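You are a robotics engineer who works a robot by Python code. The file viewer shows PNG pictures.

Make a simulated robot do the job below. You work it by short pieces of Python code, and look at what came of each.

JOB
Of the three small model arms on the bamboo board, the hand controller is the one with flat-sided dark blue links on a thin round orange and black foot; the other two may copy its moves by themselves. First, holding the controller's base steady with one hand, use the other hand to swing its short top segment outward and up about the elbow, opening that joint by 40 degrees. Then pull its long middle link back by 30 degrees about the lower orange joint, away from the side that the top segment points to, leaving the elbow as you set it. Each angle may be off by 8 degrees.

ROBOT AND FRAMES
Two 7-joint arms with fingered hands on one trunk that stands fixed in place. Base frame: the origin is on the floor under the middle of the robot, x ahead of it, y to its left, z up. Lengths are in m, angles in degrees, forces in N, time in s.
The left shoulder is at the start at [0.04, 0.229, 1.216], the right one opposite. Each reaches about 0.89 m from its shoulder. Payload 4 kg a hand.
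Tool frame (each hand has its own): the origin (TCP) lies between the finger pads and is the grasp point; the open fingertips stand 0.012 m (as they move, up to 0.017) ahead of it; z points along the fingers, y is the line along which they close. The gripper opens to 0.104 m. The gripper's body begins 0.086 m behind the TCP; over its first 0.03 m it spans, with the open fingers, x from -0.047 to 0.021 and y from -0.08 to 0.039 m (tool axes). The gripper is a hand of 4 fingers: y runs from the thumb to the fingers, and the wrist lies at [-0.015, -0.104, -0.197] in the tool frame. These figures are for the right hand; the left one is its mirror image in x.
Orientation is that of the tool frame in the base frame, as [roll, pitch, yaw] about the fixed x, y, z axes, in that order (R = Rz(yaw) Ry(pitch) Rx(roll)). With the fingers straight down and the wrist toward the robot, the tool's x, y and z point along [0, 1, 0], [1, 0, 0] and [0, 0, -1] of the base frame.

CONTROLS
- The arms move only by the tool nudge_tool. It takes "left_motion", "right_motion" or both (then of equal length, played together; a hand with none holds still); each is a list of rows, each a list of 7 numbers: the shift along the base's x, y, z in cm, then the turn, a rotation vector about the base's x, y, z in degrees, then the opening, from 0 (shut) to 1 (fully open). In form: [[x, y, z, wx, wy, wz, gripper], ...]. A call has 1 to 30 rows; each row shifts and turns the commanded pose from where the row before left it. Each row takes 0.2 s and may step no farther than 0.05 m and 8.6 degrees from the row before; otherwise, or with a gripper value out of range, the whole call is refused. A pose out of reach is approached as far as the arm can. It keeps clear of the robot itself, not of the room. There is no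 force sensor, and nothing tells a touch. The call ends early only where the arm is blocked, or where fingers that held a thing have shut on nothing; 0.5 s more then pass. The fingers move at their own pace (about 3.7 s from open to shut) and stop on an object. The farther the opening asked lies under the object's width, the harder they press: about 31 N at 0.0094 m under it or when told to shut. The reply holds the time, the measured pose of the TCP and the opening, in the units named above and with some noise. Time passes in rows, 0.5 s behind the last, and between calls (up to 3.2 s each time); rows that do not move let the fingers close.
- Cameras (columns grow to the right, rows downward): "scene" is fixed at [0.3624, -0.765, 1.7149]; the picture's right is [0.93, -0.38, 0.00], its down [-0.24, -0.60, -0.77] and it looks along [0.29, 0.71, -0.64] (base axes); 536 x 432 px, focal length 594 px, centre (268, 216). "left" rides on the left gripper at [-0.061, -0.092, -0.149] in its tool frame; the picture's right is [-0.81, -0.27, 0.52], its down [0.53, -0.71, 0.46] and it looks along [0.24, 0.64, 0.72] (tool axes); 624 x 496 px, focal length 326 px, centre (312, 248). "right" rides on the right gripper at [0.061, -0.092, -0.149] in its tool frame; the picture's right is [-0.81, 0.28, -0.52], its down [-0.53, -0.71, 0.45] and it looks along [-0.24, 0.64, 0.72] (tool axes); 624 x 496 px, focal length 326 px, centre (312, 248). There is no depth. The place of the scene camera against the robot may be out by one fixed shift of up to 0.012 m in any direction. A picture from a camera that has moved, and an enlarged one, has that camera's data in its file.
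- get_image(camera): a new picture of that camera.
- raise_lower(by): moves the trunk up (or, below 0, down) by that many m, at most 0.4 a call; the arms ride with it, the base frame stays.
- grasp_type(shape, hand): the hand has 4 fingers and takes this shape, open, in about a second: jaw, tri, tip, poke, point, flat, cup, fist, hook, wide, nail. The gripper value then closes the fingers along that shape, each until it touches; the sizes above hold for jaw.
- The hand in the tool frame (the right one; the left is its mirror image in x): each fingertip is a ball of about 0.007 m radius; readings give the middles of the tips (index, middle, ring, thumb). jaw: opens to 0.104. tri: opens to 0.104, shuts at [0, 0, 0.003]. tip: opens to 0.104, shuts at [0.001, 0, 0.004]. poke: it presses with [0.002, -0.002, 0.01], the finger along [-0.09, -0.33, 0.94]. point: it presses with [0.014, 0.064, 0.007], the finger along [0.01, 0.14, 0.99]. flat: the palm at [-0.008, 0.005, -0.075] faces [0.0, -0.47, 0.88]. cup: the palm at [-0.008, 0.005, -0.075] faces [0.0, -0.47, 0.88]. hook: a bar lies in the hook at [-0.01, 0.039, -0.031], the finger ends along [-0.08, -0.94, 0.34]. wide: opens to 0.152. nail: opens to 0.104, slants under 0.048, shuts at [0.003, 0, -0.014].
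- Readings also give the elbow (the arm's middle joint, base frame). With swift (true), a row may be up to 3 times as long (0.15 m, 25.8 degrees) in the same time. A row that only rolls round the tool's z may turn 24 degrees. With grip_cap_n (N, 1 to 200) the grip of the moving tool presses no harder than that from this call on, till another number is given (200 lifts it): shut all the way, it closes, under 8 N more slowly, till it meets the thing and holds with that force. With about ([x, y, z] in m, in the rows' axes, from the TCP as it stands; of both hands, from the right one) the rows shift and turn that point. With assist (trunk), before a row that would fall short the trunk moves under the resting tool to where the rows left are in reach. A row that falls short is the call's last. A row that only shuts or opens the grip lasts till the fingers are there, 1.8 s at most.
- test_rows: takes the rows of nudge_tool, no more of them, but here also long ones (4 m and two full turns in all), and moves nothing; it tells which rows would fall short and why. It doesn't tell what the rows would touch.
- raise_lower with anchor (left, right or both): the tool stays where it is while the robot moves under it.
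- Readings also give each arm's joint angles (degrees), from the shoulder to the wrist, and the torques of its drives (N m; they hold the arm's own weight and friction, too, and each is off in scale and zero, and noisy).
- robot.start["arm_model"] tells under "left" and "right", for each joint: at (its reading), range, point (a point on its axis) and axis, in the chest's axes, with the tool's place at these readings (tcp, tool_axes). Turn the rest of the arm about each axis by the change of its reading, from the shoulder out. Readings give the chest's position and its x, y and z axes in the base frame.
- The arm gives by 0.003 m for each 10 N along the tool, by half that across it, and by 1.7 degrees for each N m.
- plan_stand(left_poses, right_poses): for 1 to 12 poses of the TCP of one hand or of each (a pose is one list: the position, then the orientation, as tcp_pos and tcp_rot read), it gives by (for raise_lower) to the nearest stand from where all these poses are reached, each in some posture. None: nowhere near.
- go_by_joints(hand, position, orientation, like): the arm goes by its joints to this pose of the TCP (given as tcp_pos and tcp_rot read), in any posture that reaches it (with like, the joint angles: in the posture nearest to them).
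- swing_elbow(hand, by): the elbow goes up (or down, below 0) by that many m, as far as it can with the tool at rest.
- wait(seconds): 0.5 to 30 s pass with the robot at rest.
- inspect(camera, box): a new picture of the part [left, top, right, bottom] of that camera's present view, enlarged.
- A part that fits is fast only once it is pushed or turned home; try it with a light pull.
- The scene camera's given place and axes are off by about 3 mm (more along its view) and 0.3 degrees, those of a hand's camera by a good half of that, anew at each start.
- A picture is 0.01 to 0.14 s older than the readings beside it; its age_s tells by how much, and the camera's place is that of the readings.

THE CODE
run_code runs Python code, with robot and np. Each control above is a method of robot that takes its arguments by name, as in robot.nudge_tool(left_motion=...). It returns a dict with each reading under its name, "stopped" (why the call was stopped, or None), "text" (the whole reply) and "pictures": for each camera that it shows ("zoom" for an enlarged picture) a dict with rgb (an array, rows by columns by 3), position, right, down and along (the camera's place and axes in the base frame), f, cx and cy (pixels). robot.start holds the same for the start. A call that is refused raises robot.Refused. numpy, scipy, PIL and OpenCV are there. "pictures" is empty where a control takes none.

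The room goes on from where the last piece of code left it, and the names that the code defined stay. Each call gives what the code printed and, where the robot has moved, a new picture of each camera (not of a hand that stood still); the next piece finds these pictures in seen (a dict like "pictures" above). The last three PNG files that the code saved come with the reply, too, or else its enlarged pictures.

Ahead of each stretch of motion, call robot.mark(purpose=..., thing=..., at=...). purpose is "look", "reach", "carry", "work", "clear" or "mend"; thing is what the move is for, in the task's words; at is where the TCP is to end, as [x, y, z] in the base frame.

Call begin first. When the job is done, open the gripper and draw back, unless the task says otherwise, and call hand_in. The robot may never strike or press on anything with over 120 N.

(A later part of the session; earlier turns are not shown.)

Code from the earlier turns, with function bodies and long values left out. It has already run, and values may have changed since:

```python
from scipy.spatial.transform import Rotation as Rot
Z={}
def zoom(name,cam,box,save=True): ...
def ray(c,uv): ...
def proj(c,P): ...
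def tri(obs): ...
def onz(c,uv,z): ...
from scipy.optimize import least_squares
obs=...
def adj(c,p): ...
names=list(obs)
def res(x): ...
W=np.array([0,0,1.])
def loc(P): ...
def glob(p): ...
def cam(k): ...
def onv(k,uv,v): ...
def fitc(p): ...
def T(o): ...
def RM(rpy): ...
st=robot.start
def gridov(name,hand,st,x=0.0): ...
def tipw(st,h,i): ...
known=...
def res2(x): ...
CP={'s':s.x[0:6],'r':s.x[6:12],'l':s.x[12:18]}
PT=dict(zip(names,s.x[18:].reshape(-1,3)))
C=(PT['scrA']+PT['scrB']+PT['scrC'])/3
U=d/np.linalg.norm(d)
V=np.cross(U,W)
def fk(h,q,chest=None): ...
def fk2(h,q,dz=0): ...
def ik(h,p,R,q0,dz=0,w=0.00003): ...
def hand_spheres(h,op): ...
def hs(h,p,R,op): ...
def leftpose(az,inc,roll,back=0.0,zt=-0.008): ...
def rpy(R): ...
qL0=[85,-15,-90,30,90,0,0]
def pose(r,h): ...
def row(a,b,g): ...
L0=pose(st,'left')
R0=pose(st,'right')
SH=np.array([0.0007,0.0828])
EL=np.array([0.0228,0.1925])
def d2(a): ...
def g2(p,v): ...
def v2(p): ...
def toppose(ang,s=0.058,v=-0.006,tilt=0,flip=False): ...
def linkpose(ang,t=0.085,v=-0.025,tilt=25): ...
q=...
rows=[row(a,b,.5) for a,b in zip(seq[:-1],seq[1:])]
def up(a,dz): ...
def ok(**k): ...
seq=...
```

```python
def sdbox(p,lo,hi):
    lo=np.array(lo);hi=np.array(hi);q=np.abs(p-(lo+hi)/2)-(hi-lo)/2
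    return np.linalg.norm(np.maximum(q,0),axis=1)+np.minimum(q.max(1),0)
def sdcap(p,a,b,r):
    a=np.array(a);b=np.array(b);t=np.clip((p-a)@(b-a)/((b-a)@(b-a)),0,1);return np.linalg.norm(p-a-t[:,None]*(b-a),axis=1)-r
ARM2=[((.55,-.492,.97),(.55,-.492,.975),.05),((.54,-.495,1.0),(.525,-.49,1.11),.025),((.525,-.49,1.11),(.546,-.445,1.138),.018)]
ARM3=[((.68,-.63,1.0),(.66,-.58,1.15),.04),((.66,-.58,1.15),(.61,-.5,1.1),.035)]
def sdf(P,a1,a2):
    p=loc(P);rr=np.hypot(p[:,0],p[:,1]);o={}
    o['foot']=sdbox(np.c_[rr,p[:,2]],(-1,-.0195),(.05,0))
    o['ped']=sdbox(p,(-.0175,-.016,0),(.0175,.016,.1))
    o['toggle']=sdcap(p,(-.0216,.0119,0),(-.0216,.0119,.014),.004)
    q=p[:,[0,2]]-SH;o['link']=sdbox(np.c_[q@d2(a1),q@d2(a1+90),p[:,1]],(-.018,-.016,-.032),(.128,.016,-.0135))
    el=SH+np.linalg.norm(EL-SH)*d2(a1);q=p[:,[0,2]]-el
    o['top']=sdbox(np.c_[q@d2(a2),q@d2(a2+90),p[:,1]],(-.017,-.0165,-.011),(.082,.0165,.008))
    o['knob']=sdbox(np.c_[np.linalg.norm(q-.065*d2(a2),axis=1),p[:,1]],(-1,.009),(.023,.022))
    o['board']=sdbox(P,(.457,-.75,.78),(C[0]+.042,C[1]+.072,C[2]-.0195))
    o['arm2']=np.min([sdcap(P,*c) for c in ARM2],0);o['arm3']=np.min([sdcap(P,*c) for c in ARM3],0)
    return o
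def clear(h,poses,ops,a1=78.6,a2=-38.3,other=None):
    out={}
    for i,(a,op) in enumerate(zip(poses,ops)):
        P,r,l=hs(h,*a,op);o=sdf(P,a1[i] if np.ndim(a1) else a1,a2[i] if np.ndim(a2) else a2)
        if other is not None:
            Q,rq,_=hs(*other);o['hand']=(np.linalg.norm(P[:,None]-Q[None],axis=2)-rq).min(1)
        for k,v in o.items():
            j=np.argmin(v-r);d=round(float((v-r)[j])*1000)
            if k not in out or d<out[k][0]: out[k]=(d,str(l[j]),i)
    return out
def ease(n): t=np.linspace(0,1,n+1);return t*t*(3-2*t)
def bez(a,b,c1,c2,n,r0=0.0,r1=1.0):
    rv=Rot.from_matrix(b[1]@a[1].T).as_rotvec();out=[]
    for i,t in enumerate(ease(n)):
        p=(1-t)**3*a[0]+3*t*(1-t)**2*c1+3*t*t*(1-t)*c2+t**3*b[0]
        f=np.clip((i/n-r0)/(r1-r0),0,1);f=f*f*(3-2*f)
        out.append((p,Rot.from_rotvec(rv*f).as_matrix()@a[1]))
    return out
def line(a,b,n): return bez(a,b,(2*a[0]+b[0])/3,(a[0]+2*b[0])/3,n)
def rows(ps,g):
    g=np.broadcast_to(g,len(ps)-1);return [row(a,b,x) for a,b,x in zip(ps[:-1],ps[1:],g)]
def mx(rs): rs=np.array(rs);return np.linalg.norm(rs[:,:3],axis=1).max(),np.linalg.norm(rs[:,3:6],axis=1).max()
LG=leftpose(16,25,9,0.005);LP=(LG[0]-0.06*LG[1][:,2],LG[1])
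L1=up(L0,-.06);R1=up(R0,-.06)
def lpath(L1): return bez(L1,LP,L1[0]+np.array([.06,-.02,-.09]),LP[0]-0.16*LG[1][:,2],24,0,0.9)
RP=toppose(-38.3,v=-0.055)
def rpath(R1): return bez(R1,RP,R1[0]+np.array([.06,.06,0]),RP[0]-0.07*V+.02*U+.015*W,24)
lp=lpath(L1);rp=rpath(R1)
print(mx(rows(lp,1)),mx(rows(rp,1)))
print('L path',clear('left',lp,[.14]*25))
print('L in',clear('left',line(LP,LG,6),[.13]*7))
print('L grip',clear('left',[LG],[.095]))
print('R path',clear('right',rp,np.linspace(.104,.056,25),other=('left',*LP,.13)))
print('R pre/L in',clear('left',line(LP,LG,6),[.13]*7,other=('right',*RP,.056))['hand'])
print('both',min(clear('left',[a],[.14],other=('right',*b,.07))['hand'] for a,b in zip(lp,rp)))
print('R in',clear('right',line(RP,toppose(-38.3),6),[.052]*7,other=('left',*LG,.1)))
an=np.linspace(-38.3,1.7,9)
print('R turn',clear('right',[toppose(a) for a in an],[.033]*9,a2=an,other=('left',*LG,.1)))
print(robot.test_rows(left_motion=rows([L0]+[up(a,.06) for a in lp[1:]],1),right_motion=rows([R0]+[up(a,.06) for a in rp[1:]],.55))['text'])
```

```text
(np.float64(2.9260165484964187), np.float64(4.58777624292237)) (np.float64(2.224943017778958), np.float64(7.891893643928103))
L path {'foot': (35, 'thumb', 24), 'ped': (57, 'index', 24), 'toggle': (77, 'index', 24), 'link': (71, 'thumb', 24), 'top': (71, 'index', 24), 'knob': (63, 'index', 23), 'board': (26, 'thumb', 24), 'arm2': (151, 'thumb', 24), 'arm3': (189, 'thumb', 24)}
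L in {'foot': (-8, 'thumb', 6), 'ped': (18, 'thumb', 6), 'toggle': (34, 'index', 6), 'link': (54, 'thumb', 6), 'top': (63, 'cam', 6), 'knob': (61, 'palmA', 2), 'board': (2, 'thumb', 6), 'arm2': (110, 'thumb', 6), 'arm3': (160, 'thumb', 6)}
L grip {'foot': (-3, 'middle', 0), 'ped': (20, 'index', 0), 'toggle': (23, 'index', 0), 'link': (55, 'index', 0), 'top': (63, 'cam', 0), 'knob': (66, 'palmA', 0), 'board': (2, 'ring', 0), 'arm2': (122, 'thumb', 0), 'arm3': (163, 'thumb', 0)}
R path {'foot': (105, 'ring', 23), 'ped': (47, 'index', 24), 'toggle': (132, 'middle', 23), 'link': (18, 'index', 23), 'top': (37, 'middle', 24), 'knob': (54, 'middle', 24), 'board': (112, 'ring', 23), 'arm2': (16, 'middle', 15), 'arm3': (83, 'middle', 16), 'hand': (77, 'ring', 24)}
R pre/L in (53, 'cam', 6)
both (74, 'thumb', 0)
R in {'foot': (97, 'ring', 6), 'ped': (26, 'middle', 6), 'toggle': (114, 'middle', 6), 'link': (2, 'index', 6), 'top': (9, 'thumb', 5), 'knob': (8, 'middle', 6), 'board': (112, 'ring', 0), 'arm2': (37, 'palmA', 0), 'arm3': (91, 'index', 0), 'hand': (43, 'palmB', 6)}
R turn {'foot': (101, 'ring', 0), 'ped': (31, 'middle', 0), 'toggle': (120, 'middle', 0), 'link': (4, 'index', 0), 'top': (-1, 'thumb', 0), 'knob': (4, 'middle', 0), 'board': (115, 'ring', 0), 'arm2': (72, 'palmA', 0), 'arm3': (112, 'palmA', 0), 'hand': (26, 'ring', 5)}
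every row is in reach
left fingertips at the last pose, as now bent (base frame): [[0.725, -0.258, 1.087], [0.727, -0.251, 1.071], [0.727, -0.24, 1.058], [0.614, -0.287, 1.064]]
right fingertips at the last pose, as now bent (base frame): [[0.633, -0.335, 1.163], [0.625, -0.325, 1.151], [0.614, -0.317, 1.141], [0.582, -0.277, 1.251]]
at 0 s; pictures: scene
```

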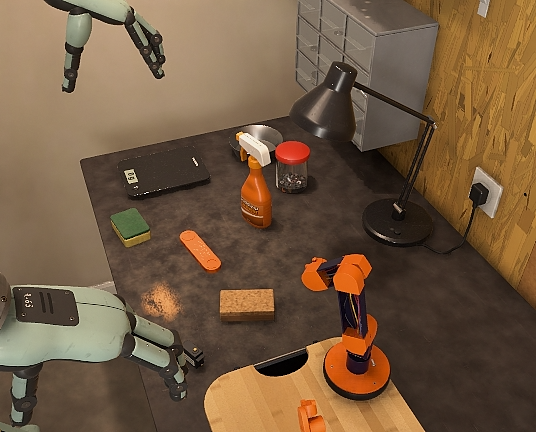

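```python
def hand_spheres(h,op):
    t=op/2+0.007;k=t-0.059
    ch={'thumb':[((0,-.032,-.098),.014),((0,-.040-.2*k,-.073),.017),((0,-.047-.45*k,-.048),.012),((0,-.057-.82*k,-.015),.009),((0,-t,.002),.0075)],
    'index':[((.013,.027,-.072),.010),((.010,.046+.4*k,-.030),.009),((.008,.054+.75*k,-.009),.008),((.006,t,.003),.007)],
    'middle':[((-.011,.03,-.072),.010),((-.011,.06+.4*k,-.038),.009),((-.011,.065+.75*k,-.011),.008),((-.011,t,.004),.007)],
    'ring':[((-.035,.027,-.076),.010),((-.032,.055+.4*k,-.04),.009),((-.03,.061+.75*k,-.014),.008),((-.028,t,0),.007)],
    'palmA':[((.005,.015,-.088),.017),((.003,-.06,-.138),.019)],
    'palmB':[((-.030,.015,-.088),.017),((-.028,-.06,-.138),.019)],
    'palmC':[((-.013,.015,-.088),.018),((-.013,-.06,-.138),.02)],
    'wrist':[((-.015,-.08,-.165),.04),((-.015,-.104,-.197),.05)],
    'cam':[((.061,-.092,-.149),.02),((.064,-.105,-.163),.025)]}
    out=[];lab=[]
    for n,c in ch.items():
        for (a,ra),(b,rb) in zip(c[:-1],c[1:]):
            m=max(2,int(np.linalg.norm(np.subtract(a,b))/.006))
            for f in np.linspace(0,1,m): out.append(np.r_[np.array(a)*(1-f)+np.array(b)*f,ra*(1-f)+rb*f]);lab.append(n)
    out=np.array(out)
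    if h=='left': out[:,0]*=-1
    return out,np.array(lab)
LG=leftpose(13,25,9,0.005,zt=-0.007);LP=(LG[0]-0.06*LG[1][:,2],LG[1])
RP=toppose(-38.3,s=0.064,v=-0.058)
def rpath(R1): return bez(R1,RP,R1[0]+np.array([.03,.09,0.02]),RP[0]-0.06*V+.035*U+.03*W,24)
lp=lpath(L1);rp=rpath(R1)
print(mx(rows(lp,1)),mx(rows(rp,1)))
print('L path',clear('left',lp,[.14]*25))
print('L in',clear('left',line(LP,LG,6),[.125]*7))
print('L grip',clear('left',[LG],[.095]))
print('R path',clear('right',rp,np.linspace(.104,.05,25),other=('left',*LP,.13)))
print('R pre/L in',clear('left',line(LP,LG,6),[.13]*7,other=('right',*RP,.056))['hand'])
print('both',min(clear('left',[a],[.14],other=('right',*b,.07))['hand'] for a,b in zip(lp,rp)))
print('R in',clear('right',line(RP,toppose(-38.3,s=.062),6),[.048]*7,other=('left',*LG,.1)))
print('R turn',clear('right',[toppose(a,s=.062) for a in an],[.033]*9,a2=an,other=('left',*LG,.1)))
print(robot.test_rows(left_motion=rows([L0]+[up(a,.06) for a in lp[1:]+[LG,LG,LG,LG]],1),right_motion=rows([R0]+[up(a,.06) for a in rp[1:]+[RP,toppose(-38.3,s=.062),toppose(-18,s=.062),toppose(8,s=.062)]],.5))['text'])
```

```text
(np.float64(2.93820262260092), np.float64(4.563087391679112)) (np.float64(2.3049648986494056), np.float64(7.891893643928103))
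L path {'foot': (43, 'thumb', 24), 'ped': (58, 'index', 24), 'toggle': (76, 'index', 24), 'link': (81, 'thumb', 24), 'top': (73, 'index', 24), 'knob': (64, 'index', 23), 'board': (27, 'thumb', 24), 'arm2': (156, 'thumb', 24), 'arm3': (193, 'thumb', 24)}
L in {'foot': (9, 'thumb', 6), 'ped': (24, 'index', 6), 'toggle': (32, 'index', 6), 'link': (57, 'index', 6), 'top': (60, 'cam', 6), 'knob': (61, 'palmA', 3), 'board': (3, 'thumb', 6), 'arm2': (115, 'thumb', 6), 'arm3': (162, 'thumb', 6)}
L grip {'foot': (-3, 'middle', 0), 'ped': (21, 'index', 0), 'toggle': (22, 'index', 0), 'link': (55, 'index', 0), 'top': (60, 'cam', 0), 'knob': (65, 'palmA', 0), 'board': (4, 'ring', 0), 'arm2': (124, 'thumb', 0), 'arm3': (165, 'thumb', 0)}
R path {'foot': (106, 'ring', 24), 'ped': (52, 'index', 23), 'toggle': (135, 'middle', 23), 'link': (24, 'index', 24), 'top': (39, 'middle', 24), 'knob': (57, 'middle', 24), 'board': (109, 'ring', 23), 'arm2': (30, 'palmA', 19), 'arm3': (93, 'index', 22), 'hand': (75, 'ring', 24)}
R pre/L in (51, 'cam', 6)
both (71, 'thumb', 0)
R in {'foot': (96, 'ring', 6), 'ped': (29, 'middle', 6), 'toggle': (115, 'middle', 6), 'link': (6, 'index', 6), 'top': (7, 'thumb', 5), 'knob': (7, 'middle', 6), 'board': (109, 'ring', 0), 'arm2': (39, 'palmA', 0), 'arm3': (94, 'index', 0), 'hand': (46, 'palmB', 6)}
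R turn {'foot': (99, 'ring', 0), 'ped': (33, 'middle', 0), 'toggle': (120, 'middle', 0), 'link': (7, 'index', 0), 'top': (-1, 'thumb', 0), 'knob': (4, 'middle', 0), 'board': (113, 'ring', 0), 'arm2': (73, 'palmA', 0), 'arm3': (114, 'palmA', 0), 'hand': (24, 'ring', 5)}
every row is in reach
left fingertips at the last pose, as now bent (base frame): [[0.744, -0.312, 1.063], [0.746, -0.305, 1.047], [0.747, -0.294, 1.034], [0.632, -0.335, 1.039]]
right fingertips at the last pose, as now bent (base frame): [[0.632, -0.259, 1.191], [0.621, -0.245, 1.192], [0.607, -0.235, 1.194], [0.638, -0.267, 1.307]]
at 0 s; pictures: scene
```

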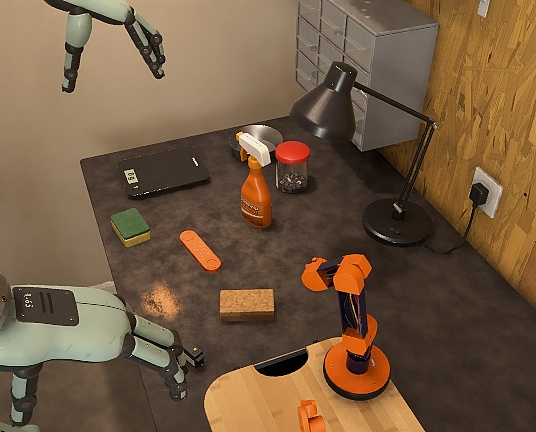

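```python
robot.mark(purpose='reach',thing="the controller's base",at=[float(x) for x in LG[0]])
r=robot.grasp_type(shape='wide',hand='left');print(r['left_fingertips'],r['left_opening'])
r=robot.raise_lower(by=-0.06);print(r['stopped'],r['left_tcp_pos'],r['right_tcp_pos'])
lp=lpath(pose(r,'left'));rs=rows(lp,0.85)
k,t=ok(left_motion=rs);print(t)
if k:
    r=robot.nudge_tool(left_motion=rs);print(r['text']);print(LP[0],rpy(LP[1]))
```

```text
[[-0.0056, 0.0823, -0.0138], [0.0111, 0.0793, -0.0113], [0.0281, 0.0806, -0.0122], [0.0004, -0.0829, -0.0145]] 0.1492
None [0.4525, -0.0199, 1.2939] [0.346, -0.4551, 1.2386]
every row is in reach
time_s: 8.1
left_tcp_pos: [0.6731, -0.2673, 1.0144]
left_tcp_rot: [159.4, 63.2, 84.5]
left_opening: 0.1295
left_shape: wide
left_fingertips: [[-0.0058, 0.071, -0.0045], [0.0115, 0.072, -0.0043], [0.0277, 0.0721, -0.0065], [-0.0003, -0.0724, -0.0062]]
left_joint angles: [80.5, -3.8, -90.6, 67.3, 8.7, -37.3, 144.6]
left_joint torques: [24.63, -2.55, 8.11, 1.19, -0.83, 0.09, -0.09]
left_elbow: [0.3812, 0.1767, 1.0978]
right_tcp_pos: [0.3463, -0.455, 1.2386]
right_tcp_rot: [-179.9, 0.3, 90.0]
right_opening: 0.1036
right_shape: jaw
right_fingertips: [[0.006, 0.0584, 0.002], [-0.0114, 0.0591, 0.0033], [-0.027, 0.0585, -0.0003], [0.0002, -0.0589, 0.002]]
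right_joint angles: [44.4, 99.7, 5.9, 113.0, 103.8, -97.8, 23.6]
right_joint torques: [3.21, 11.09, 7.92, -2.67, -0.24, 0.67, 0.1]
right_elbow: [0.016, -0.5685, 1.2204]
left joints allow a turn about the tool's z of: [30.0, -70.0]
trunk travel left (down, up): [-0.361, 0.146]
chest position: [0.0155, 0.0, 1.1538]
chest axes: [[0.9999, 0.0, -0.0134], [0.0, 1.0, 0.0], [0.0134, 0.0, 0.9999]]
[ 0.6741 -0.2672  1.0144] [159.4555  63.5277  84.4547]
at 8 s; pictures: scene, right, left
```

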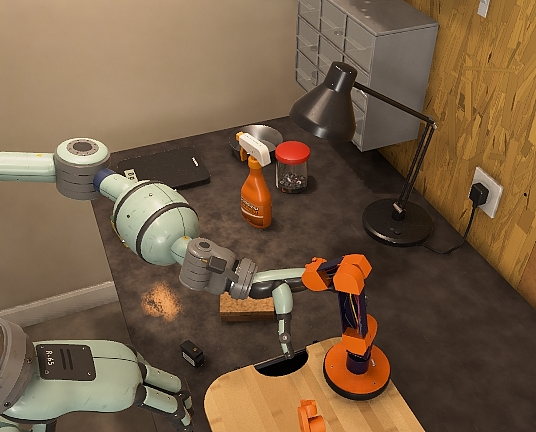

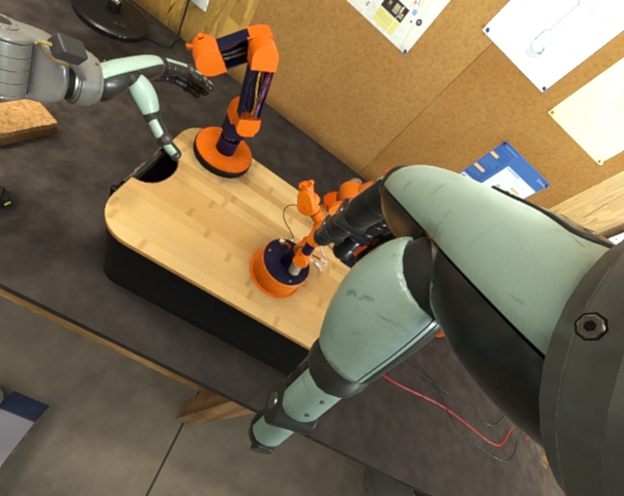

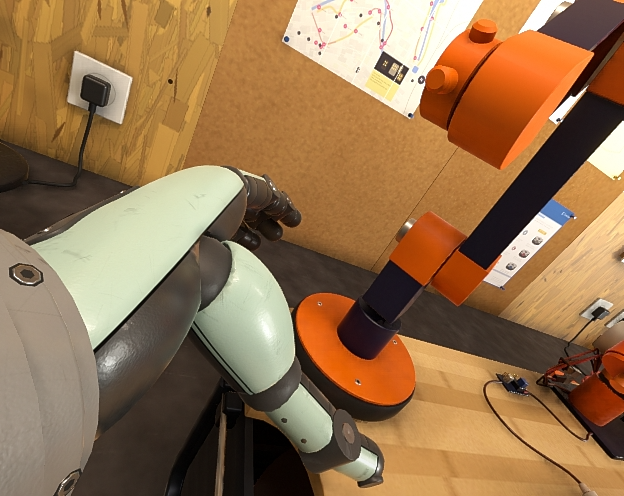

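```python
r_pre=r
zoom('l4','left',[270,270,450,430]);zoom('l5','left',[400,0,624,310]);zoom('r4','right',[0,10,290,190])
for k in('l4','l5','r4'):
    print(k,{n:np.round(proj(cam(k),PT[n])*2).tolist() for n in names})
print([np.round(proj(cam('r4'),tipw(r,'left',i))*2) for i in range(4)])
```

```text
l4 {'scrA': [647.0, 698.0], 'scrB': [869.0, 447.0], 'scrC': [402.0, 206.0], 'lo_fo': [1475.0, 15.0], 'lo_bo': [1553.0, -94.0], 'lo_fi': [1270.0, -120.0], 'el_fo': [2438.0, -999.0], 'el_bo': [2387.0, -977.0], 'el_fi': [2109.0, -1146.0], 'wr_uo': [2171.0, -1372.0], 'wr_lo': [1753.0, -804.0], 'wr_ui': [1765.0, -1524.0], 'btn1': [1493.0, -1548.0], 'btn2': [1189.0, -1222.0], 'eb_tbo': [2495.0, -1645.0], 'eb_tbi': [2174.0, -1747.0], 'blue_ei': [2111.0, -1745.0], 'blue_eo': [2418.0, -1657.0], 'ped_fo': [855.0, 333.0], 'ped_bo': [943.0, 247.0], 'ped_fi': [668.0, 176.0]}
l5 {'scrA': [415.0, 1224.0], 'scrB': [530.0, 1095.0], 'scrC': [289.0, 971.0], 'lo_fo': [842.0, 872.0], 'lo_bo': [882.0, 816.0], 'lo_fi': [737.0, 802.0], 'el_fo': [1339.0, 348.0], 'el_bo': [1313.0, 360.0], 'el_fi': [1169.0, 273.0], 'wr_uo': [1202.0, 156.0], 'wr_lo': [986.0, 449.0], 'wr_ui': [992.0, 77.0], 'btn1': [852.0, 65.0], 'btn2': [695.0, 233.0], 'eb_tbo': [1369.0, 15.0], 'eb_tbi': [1203.0, -38.0], 'blue_ei': [1171.0, -37.0], 'blue_eo': [1329.0, 8.0], 'ped_fo': [522.0, 1036.0], 'ped_bo': [568.0, 992.0], 'ped_fi': [426.0, 955.0]}
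r4 {'scrA': [900.0, 670.0], 'scrB': [1059.0, 687.0], 'scrC': [948.0, 566.0], 'lo_fo': [1032.0, 517.0], 'lo_bo': [1123.0, 521.0], 'lo_fi': [1019.0, 478.0], 'el_fo': [1083.0, 301.0], 'el_bo': [1187.0, 313.0], 'el_fi': [1066.0, 254.0], 'wr_uo': [942.0, 213.0], 'wr_lo': [977.0, 309.0], 'wr_ui': [925.0, 165.0], 'btn1': [862.0, 153.0], 'btn2': [803.0, 201.0], 'eb_tbo': [1175.0, 158.0], 'eb_tbi': [1158.0, 111.0], 'blue_ei': [1065.0, 122.0], 'blue_eo': [1079.0, 160.0], 'ped_fo': [968.0, 595.0], 'ped_bo': [1044.0, 607.0], 'ped_fi': [954.0, 548.0]}
[array([904., 379.]), array([876., 396.]), array([846., 408.]), array([756., 662.])]
at 8 s; pictures: l4.png, l5.png, r4.png
```

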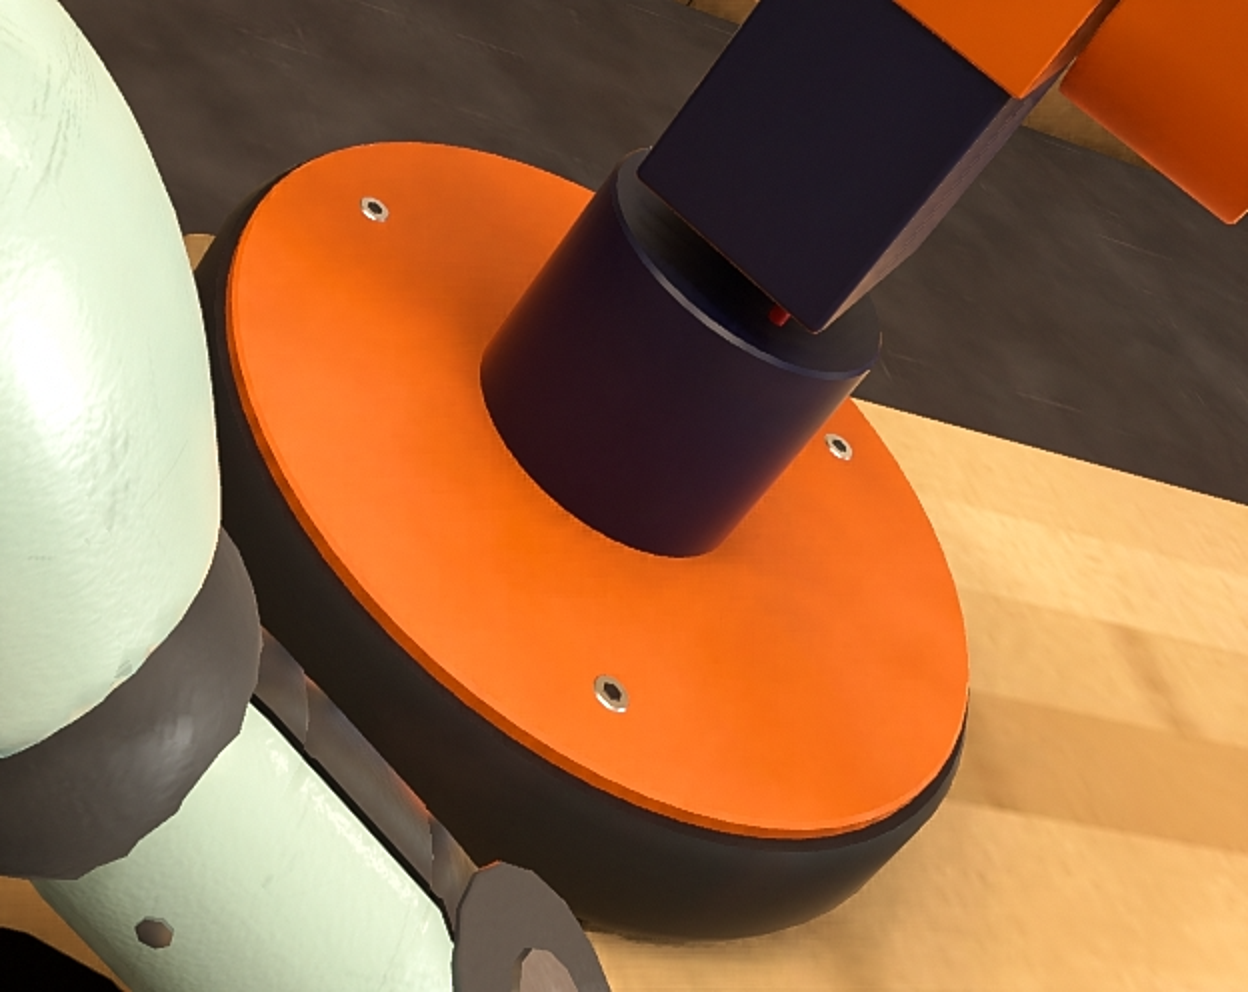

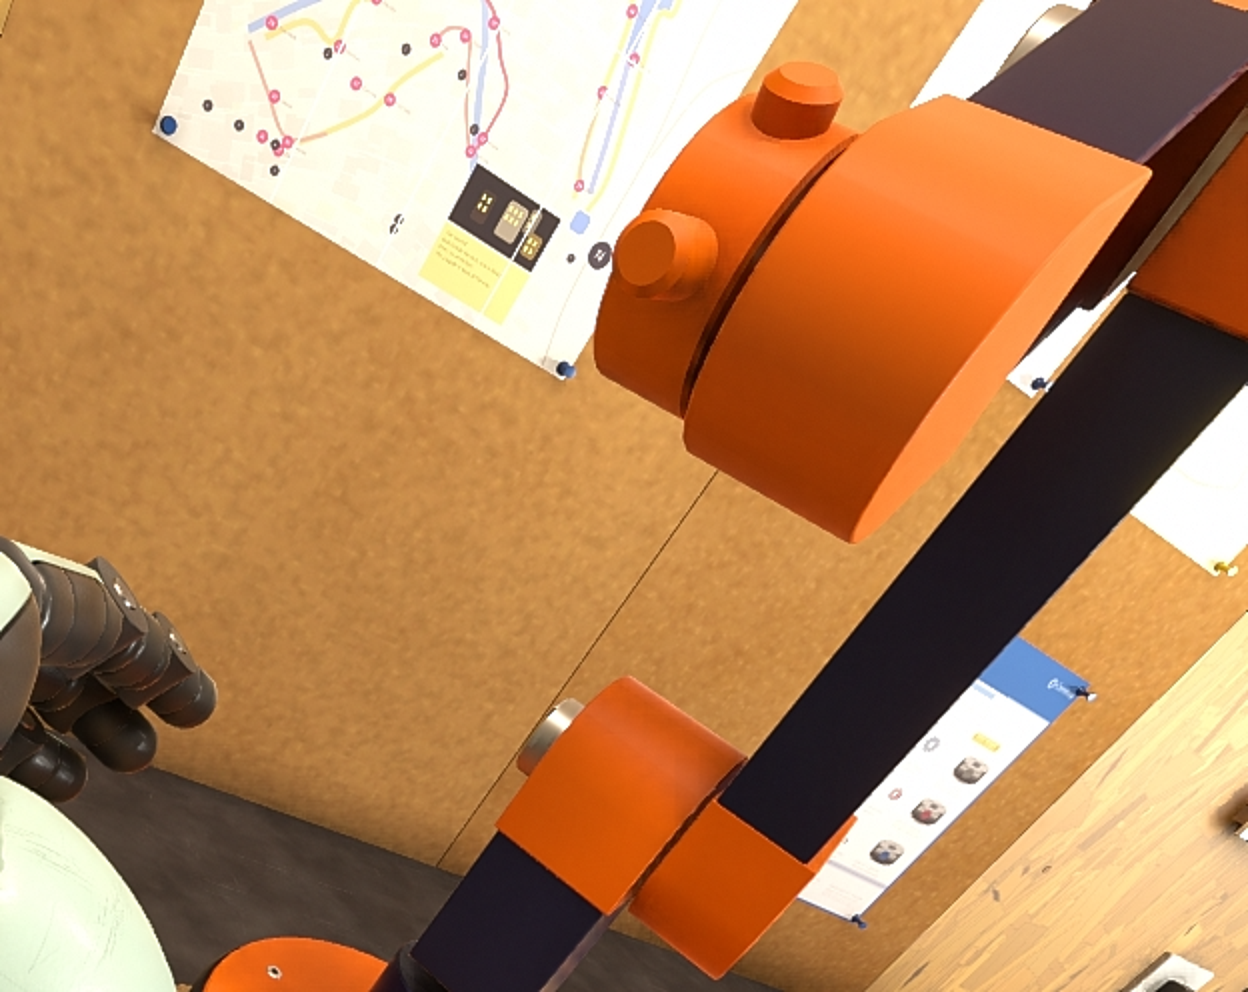

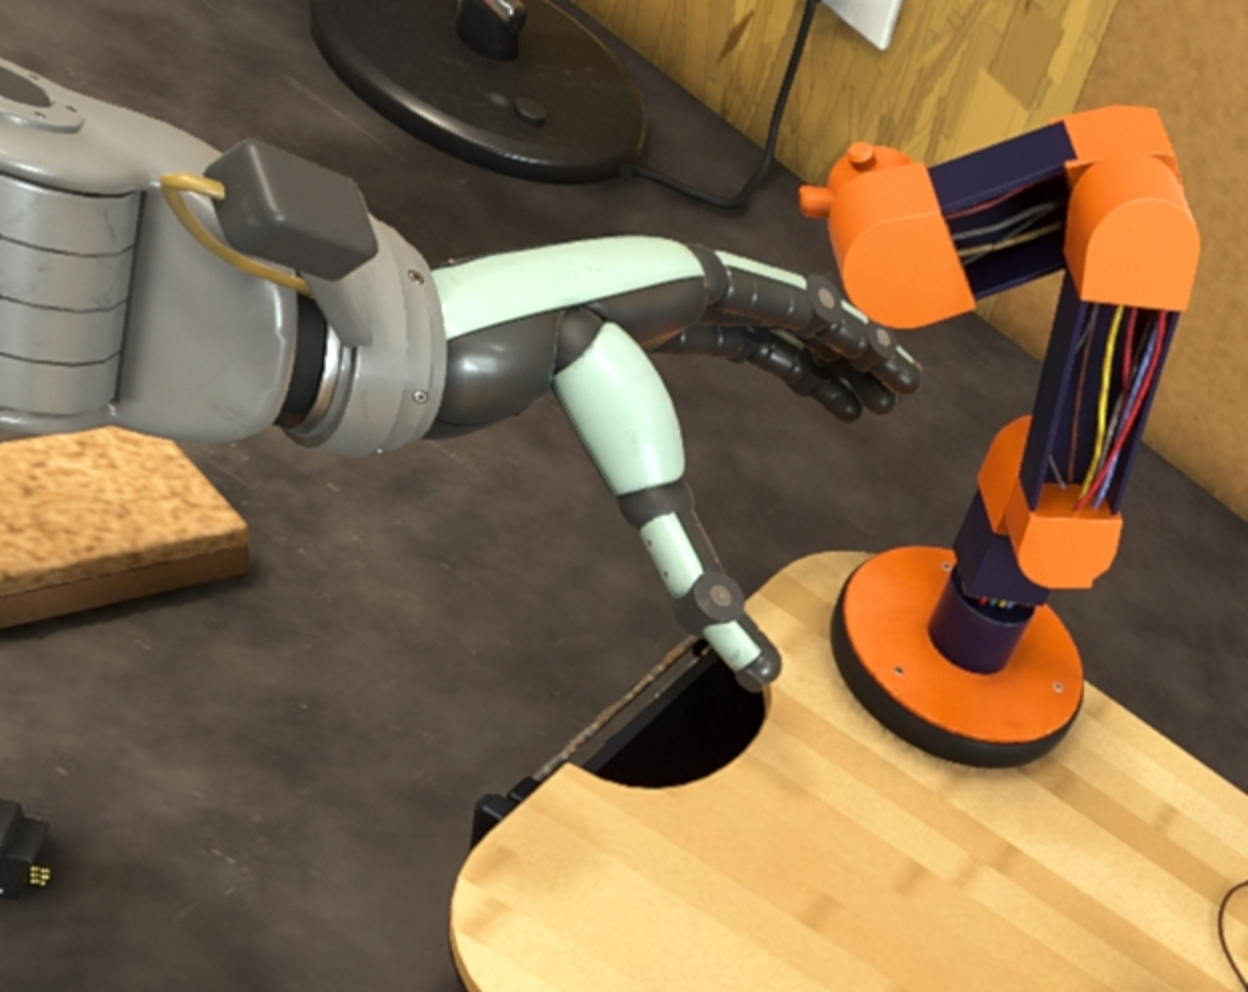

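```python
def add(k,d):
    for n,v in d.items(): obs[n][k]=v
add('l4',{'scrA':(611,692),'scrB':(838,446),'scrC':(374,209),'ped_fo':(818,331),'ped_fi':(638,175)})
add('l5',{'lo_fo':(814,871),'lo_bo':(856,819),'lo_fi':(712,801),'wr_uo':(1151,172),'wr_ui':(946,95),'btn1':(803,72),'btn2':(645,252)})
add('r4',{'scrA':(898,670),'scrB':(1058,686),'scrC':(946,566),'lo_fo':(1031,517),'el_fo':(1081,301),'el_bo':(1187,311),'wr_uo':(940,210),'wr_lo':(975,307)})
known+=[('r4',tipw(r_pre,'left',i),v) for i,v in enumerate([(903,377),(877,396),(845,404),(758,664)])]
known+=[('l5',tipw(r_pre,'left',i),v) for i,v in enumerate([(187,698),(125,742),(58,776)])]
VIEW={'r1':0,'r2':0,'r3':0,'l1':1,'l2':1,'l3':1,'r4':2,'l4':3,'l5':3}
def adjc(c,p):
    M=np.c_[c['right'],c['down'],c['along']];return adj(c,np.r_[M@p[:3],M@p[3:6]])
def bundle():
    global CP,VP,PT,C,U,V
    nv=max(VIEW.values())+1;n0=18+6*nv
    def rs_(x):
        cp={'s':x[0:6],'r':x[6:12],'l':x[12:18]};vp=x[18:n0].reshape(-1,6);P=x[n0:].reshape(-1,3);r=[];cs={}
        def cc(k):
            if k not in cs: cs[k]=adjc(Z[k],cp[k[0]]+(vp[VIEW[k]] if k in VIEW else 0))
            return cs[k]
        for n,p in zip(names,P):
            for k,v in obs[n].items():
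                sg=np.hypot(.7,.0003*Z[k]['f']/np.linalg.norm(PT[n]-Z[k]['position']));r+=list((proj(cc(k),p)-np.array(v)/2)/sg)
        for k,p,v in known:
            sg=.001*Z[k]['f']/np.linalg.norm(p-Z[k]['position']);r+=list((proj(cc(k),p)-np.array(v)/2)/sg)
        r+=list(x[0:3]/0.008)+list(x[3:6]/np.radians(.3))
        for o in(6,12): r+=list(x[o:o+3]/0.002)+list(x[o+3:o+6]/np.radians(.2))
        r+=list((vp/np.r_[[.0005]*3,[np.radians(.08)]*3]).ravel())
        return np.array(r)
    s=least_squares(rs_,np.r_[np.zeros(n0),np.array([PT[n] for n in names]).ravel()],loss='soft_l1',x_scale=0.001)
    x=s.x;CP={'s':x[0:6],'r':x[6:12],'l':x[12:18]};VP=x[18:n0].reshape(-1,6);PT=dict(zip(names,x[n0:].reshape(-1,3)))
    C=(PT['scrA']+PT['scrB']+PT['scrC'])/3
    d=sum([PT['lo_fo']-PT['lo_bo'],PT['el_fo']-PT['el_bo'],PT['ped_fo']-PT['ped_bo'],PT['wr_uo']-PT['eb_tbo'],PT['wr_ui']-PT['eb_tbi']]);d[2]=0;U=d/np.linalg.norm(d);V=np.cross(U,W)
    print(CP,VP,'rms',np.sqrt((s.fun**2).mean()),np.abs(s.fun).max(),C,U,sep='\n')
def cam(k): return adjc(Z[k],CP[k[0]]+(VP[VIEW[k]] if k in VIEW and VIEW[k]<len(VP) else 0))
bundle()
for n in names: print(n,np.round(loc(PT[n])*1000,1))
print('notch',T({'s3':(709,345),'l3':(697,366)}),T({'s3':(382,454),'l3':(920,579),'r4':(567,763)}))
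```

```text
{'s': array([ 0.0058, -0.0029,  0.0002,  0.003 ,  0.0032,  0.001 ]), 'r': array([-0.0005, -0.0005,  0.0026, -0.0009,  0.0011, -0.0001]), 'l': array([-0.0001, -0.0014,  0.0006,  0.0006, -0.0042,  0.0016])}
[[-0.     -0.0001 -0.0001  0.0002 -0.0001 -0.0002]
 [-0.0009  0.      0.0003 -0.0006 -0.0008 -0.0004]
 [-0.      0.      0.0002 -0.0003  0.0002  0.0002]
 [ 0.0008 -0.0001 -0.0002  0.0007  0.0003  0.0007]]
rms
0.4837639128297034
3.11303530644769
[ 0.6951 -0.3203  0.983 ]
[-0.6549  0.7557  0.    ]
scrA [ 32.8 -19.5   0.1]
scrB [-33.2 -18.5   0. ]
scrC [ 0.4 38.  -0.1]
lo_fo [ 19.6 -32.5  95.7]
lo_bo [-11.6 -32.7 101.4]
lo_fi [ 19.2 -14.3  95.2]
el_fo [ 35.2 -32.5 175.6]
el_bo [  4.2 -33.1 182.1]
el_fi [ 35.6 -14.2 176.1]
wr_uo [ 71.6 -12.1 174.8]
wr_lo [ 52.9 -12.2 150. ]
wr_ui [ 71.8   7.3 174.7]
btn1 [ 85.8  15.1 167.5]
btn2 [ 97.2  15.1 148.4]
eb_tbo [ 16.2 -11.7 211.3]
eb_tbi [ 16.1   7.3 211.6]
blue_ei [ 40.4   5.9 200.2]
blue_eo [ 40.6 -10.  200.4]
ped_fo [ 16.3 -11.8  36.2]
ped_bo [-14.7 -11.3  35.3]
ped_fi [15.9 11.5 35.5]
notch (array([ 0.6466, -0.2476,  0.9629]), [[-0.1, 0.2], [-0.1, -0.1]]) (array([ 0.5559, -0.2476,  0.9634]), [[-0.6, 0.4], [-0.4, 0.0], [0.5, -0.1]])
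at 8 s; pictures: none, as the robot has not moved
```

```python
zoom('s5','scene',[270,315,390,405]);zoom('r5','right',[150,100,260,185]);zoom('l6','left',[290,370,450,496])
VIEW.update({'r5':2,'l6':3})
for k in('s5','r5','l6'):
    P=tipw(r_pre,'left',3);print(k,proj(cam(k),P)*2,'radius px',2*.0075*Z[k]['f']/((P-Z[k]['position'])@Z[k]['along']),proj(cam(k),PT['scrA'])*2)
```

```text
s5 [167.8864 373.1711] radius px 45.69361815999968 [553.0184 489.0288]
r5 [293.1687 622.9746] radius px 58.64999787407168 [666.9917 645.3042]
l6 [580.7858 721.4728] radius px 147.46215509834263 [528.4564  99.0639]
at 8 s; pictures: s5.png, r5.png, l6.png
```

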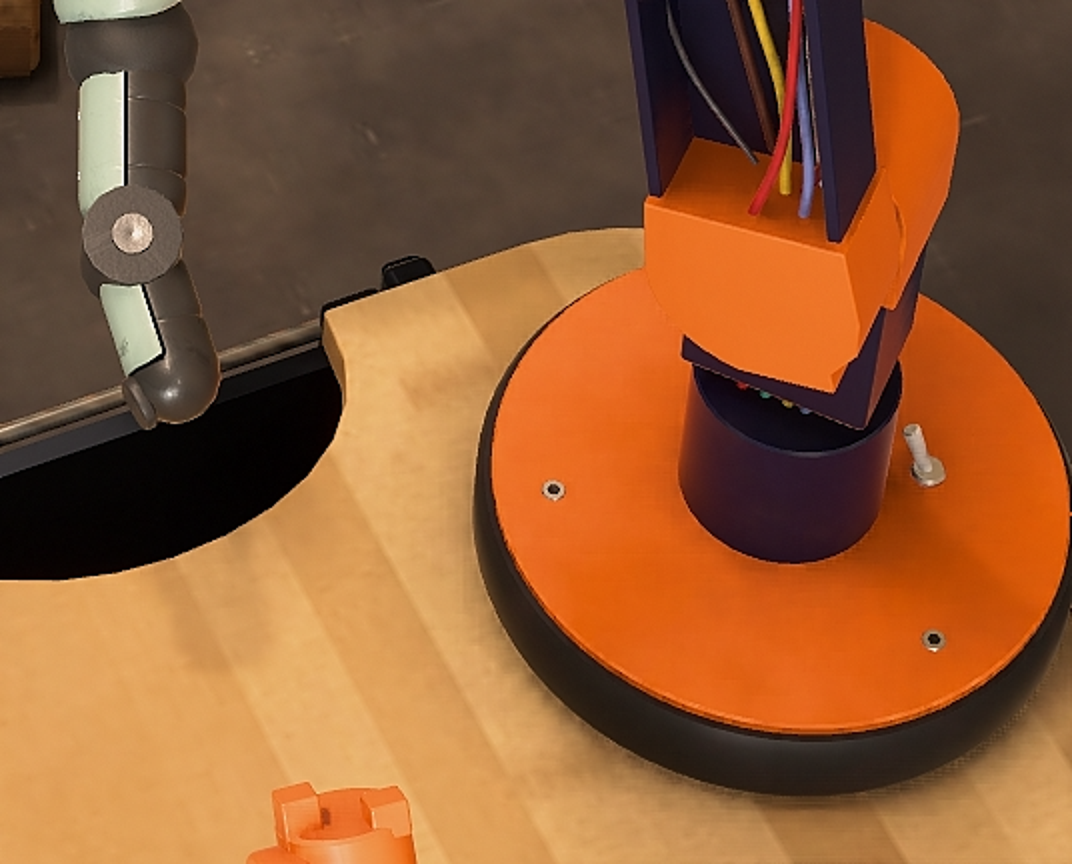

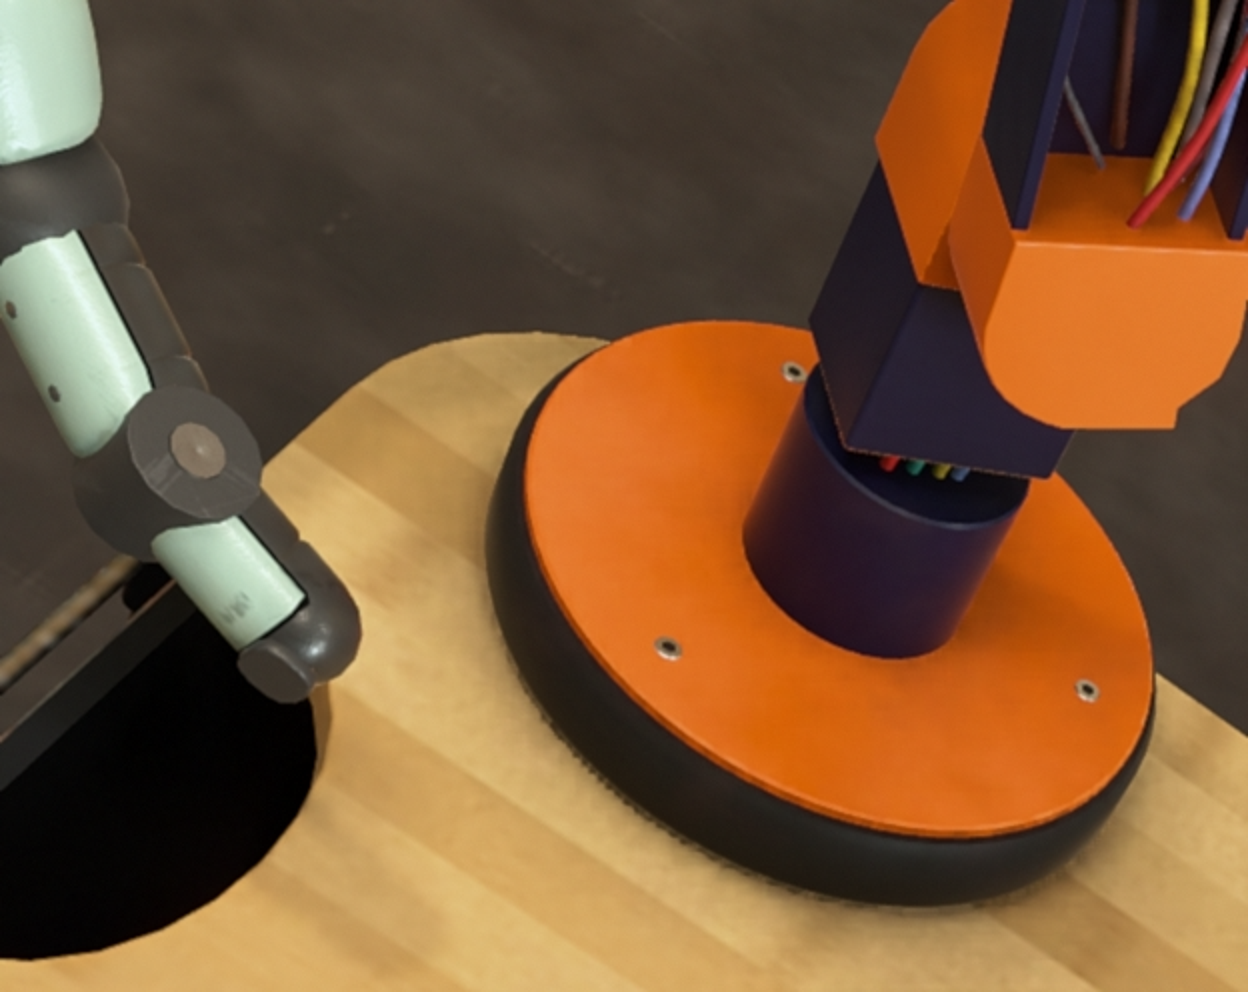

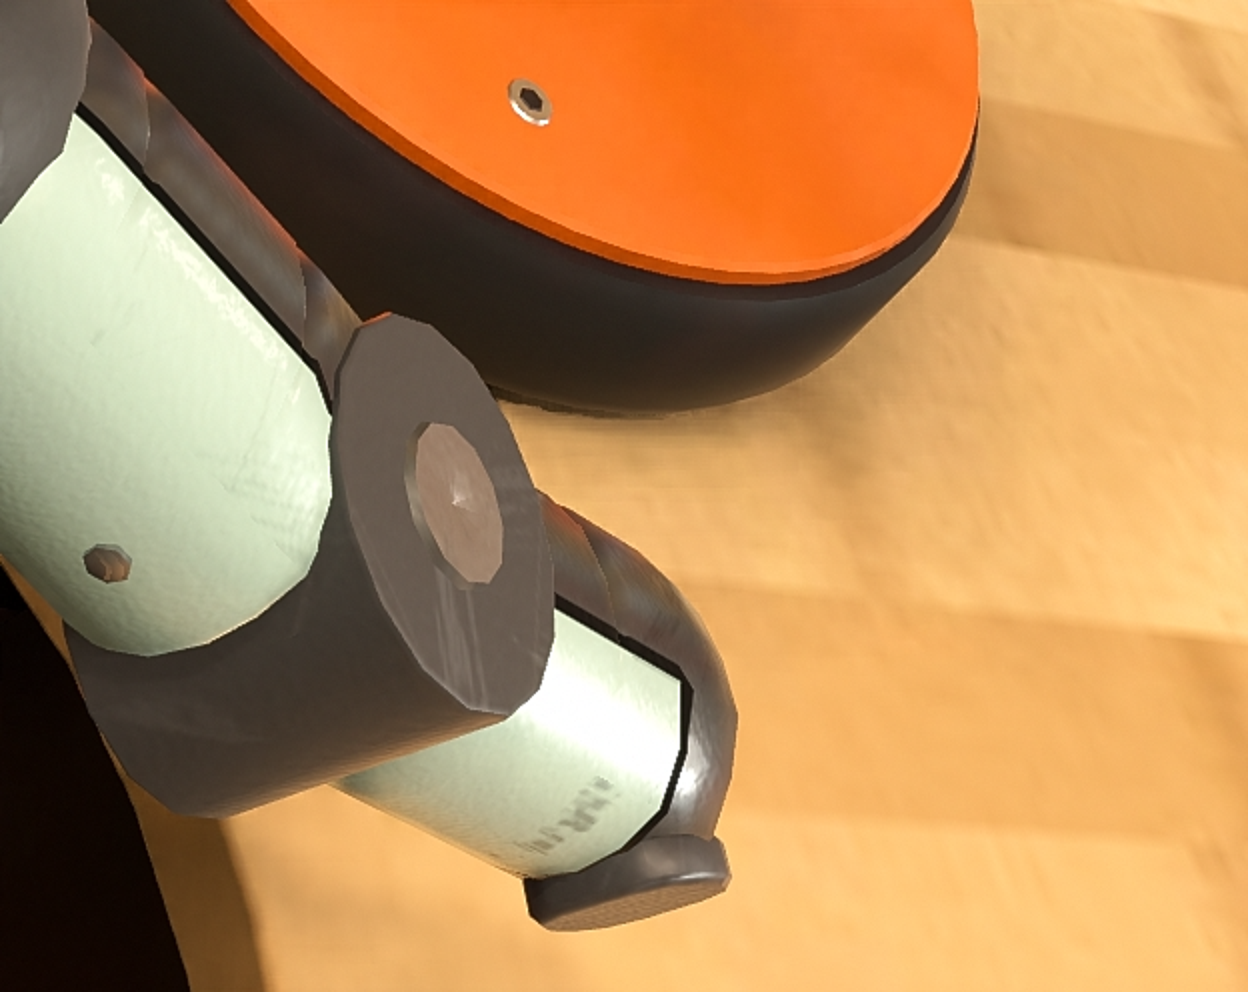

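```python
def leftpose2(az,inc,roll,back,zt):
    _,R=leftpose(az,inc,roll);a=np.radians(az);z=np.array([np.sin(a),-np.cos(a),0])
    th=R@np.array([0,-.056,.002]);fi=R@np.array([.0277,.057,.0005])
    p=C-(th+fi)/2-z*back;p[2]=C[2]+zt-th[2];return p,R
LG=leftpose2(13,25,10.3,0.005,-0.008)
print(LG[0],[(LG[0]+LG[1]@np.array(t)-C)*1000 for t in[(-.006,.056,.003),(.011,.056,.004),(.0277,.057,0),(0,-.056,.002)]])
ps=line(pose(r,'left'),LG,9);rs=rows(ps,np.linspace(.85,.78,9))
print(clear('left',ps,np.linspace(.129,.118,10)))
k,t=ok(left_motion=rs);print(t)
if k:
    robot.mark(purpose='reach',thing="the controller's base",at=[float(x) for x in LG[0]])
    r=robot.nudge_tool(left_motion=rs);print(r['stopped'],r['left_tcp_pos'],r['left_tcp_rot'],rpy(LG[1]))
    if r['stopped'] is None and np.linalg.norm(np.array(r['left_tcp_pos'])-LG[0])<0.0025:
        r=robot.nudge_tool(left_motion=[[0,0,0,0,0,0,0.59]],grip_cap_n=18)
    print(r['text'])
```

```text
[ 0.6923 -0.3207  0.9858] [array([51.3198,  6.7422, 16.9603]), array([52.6654, 13.4962,  1.3855]), array([ 53.5633,  24.6675, -11.6639]), array([-55.9515, -14.4908,  -8.    ])]
{'foot': (7, 'thumb', 9), 'ped': (20, 'index', 9), 'toggle': (27, 'index', 9), 'link': (53, 'index', 9), 'top': (63, 'palmA', 5), 'knob': (58, 'palmA', 3), 'board': (2, 'thumb', 9), 'arm2': (117, 'thumb', 9), 'arm3': (165, 'thumb', 9)}
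every row is in reach
None [0.6916, -0.3202, 0.9864] [157.4, 63.6, 82.7] [156.7317  63.088   82.021 ]
time_s: 12.5
left_tcp_pos: [0.6914, -0.3199, 0.9863]
left_tcp_rot: [156.9, 63.6, 82.1]
left_opening: 0.0931
left_shape: wide
left_fingertips: [[-0.006, 0.0391, 0.0063], [0.0108, 0.0559, 0.0039], [0.028, 0.0523, -0.0001], [-0.0001, -0.0542, 0.0032]]
left_joint angles: [76.4, -17.3, -88.6, 44.1, 3.0, -27.3, 144.5]
left_joint torques: [23.31, -3.09, 4.54, 1.49, -0.01, 0.1, -0.11]
left_elbow: [0.349, 0.0979, 1.0814]
right_tcp_pos: [0.3458, -0.4547, 1.2389]
right_tcp_rot: [-179.9, 0.3, 90.0]
right_opening: 0.1036
right_shape: jaw
right_fingertips: [[0.006, 0.0584, 0.002], [-0.0114, 0.0591, 0.0033], [-0.027, 0.0585, -0.0003], [0.0002, -0.0589, 0.002]]
right_joint angles: [44.4, 99.7, 5.9, 113.0, 103.8, -97.8, 23.6]
right_joint torques: [3.17, 12.02, 7.58, -2.6, -0.17, 0.68, 0.1]
right_elbow: [0.016, -0.5685, 1.2204]
left joints allow a turn about the tool's z of: [10.0, -20.0]
trunk travel left (down, up): [-0.361, 0.146]
chest position: [0.015, 0.0002, 1.1538]
chest axes: [[0.9999, 0.0, -0.0129], [0.0, 1.0, -0.0003], [0.0129, 0.0003, 0.9999]]
at 13 s; pictures: scene, left
```

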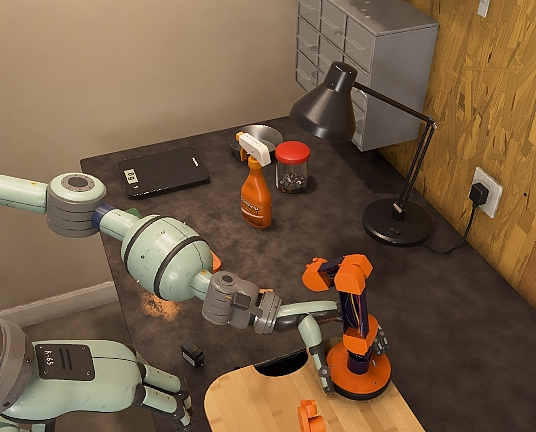

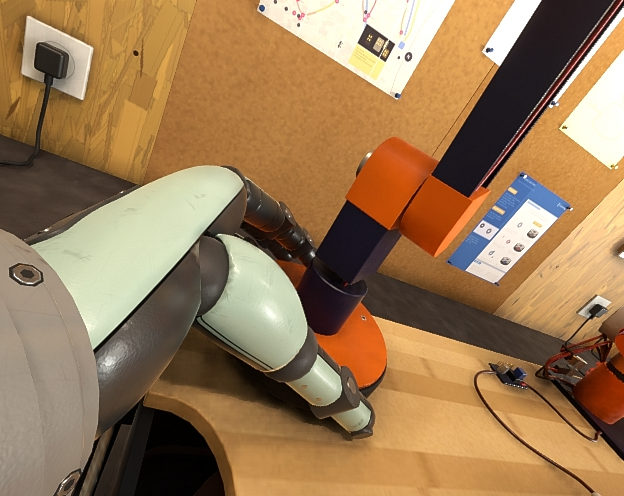

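```python
r_hold=r
zoom('s6','scene',[305,315,415,405]);zoom('r6','right',[175,100,285,185]);zoom('r7','right',[180,15,290,100])
VIEW.update({'r6':2,'r7':2})
for k in('s6','r6','r7'):
    print(k,{n:np.round(proj(cam(k),PT[n])*2).tolist() for n in ('scrA','scrB','scrC','lo_fo','lo_bo','el_fo','el_bo','wr_uo','wr_lo')})
```

```text
s6 {'scrA': [266.0, 493.0], 'scrB': [676.0, 654.0], 'scrC': [591.0, 302.0], 'lo_fo': [366.0, 187.0], 'lo_bo': [579.0, 242.0], 'el_fo': [305.0, -240.0], 'el_bo': [528.0, -192.0], 'wr_uo': [114.0, -421.0], 'wr_lo': [227.0, -251.0]}
r6 {'scrA': [385.0, 649.0], 'scrB': [803.0, 692.0], 'scrC': [510.0, 375.0], 'lo_fo': [733.0, 245.0], 'lo_bo': [972.0, 256.0], 'el_fo': [867.0, -326.0], 'el_bo': [1143.0, -296.0], 'wr_uo': [495.0, -556.0], 'wr_lo': [587.0, -305.0]}
r7 {'scrA': [328.0, 1614.0], 'scrB': [746.0, 1656.0], 'scrC': [453.0, 1339.0], 'lo_fo': [676.0, 1209.0], 'lo_bo': [915.0, 1221.0], 'el_fo': [810.0, 638.0], 'el_bo': [1086.0, 668.0], 'wr_uo': [438.0, 408.0], 'wr_lo': [530.0, 659.0]}
at 13 s; pictures: s6.png, r6.png, r7.png
```

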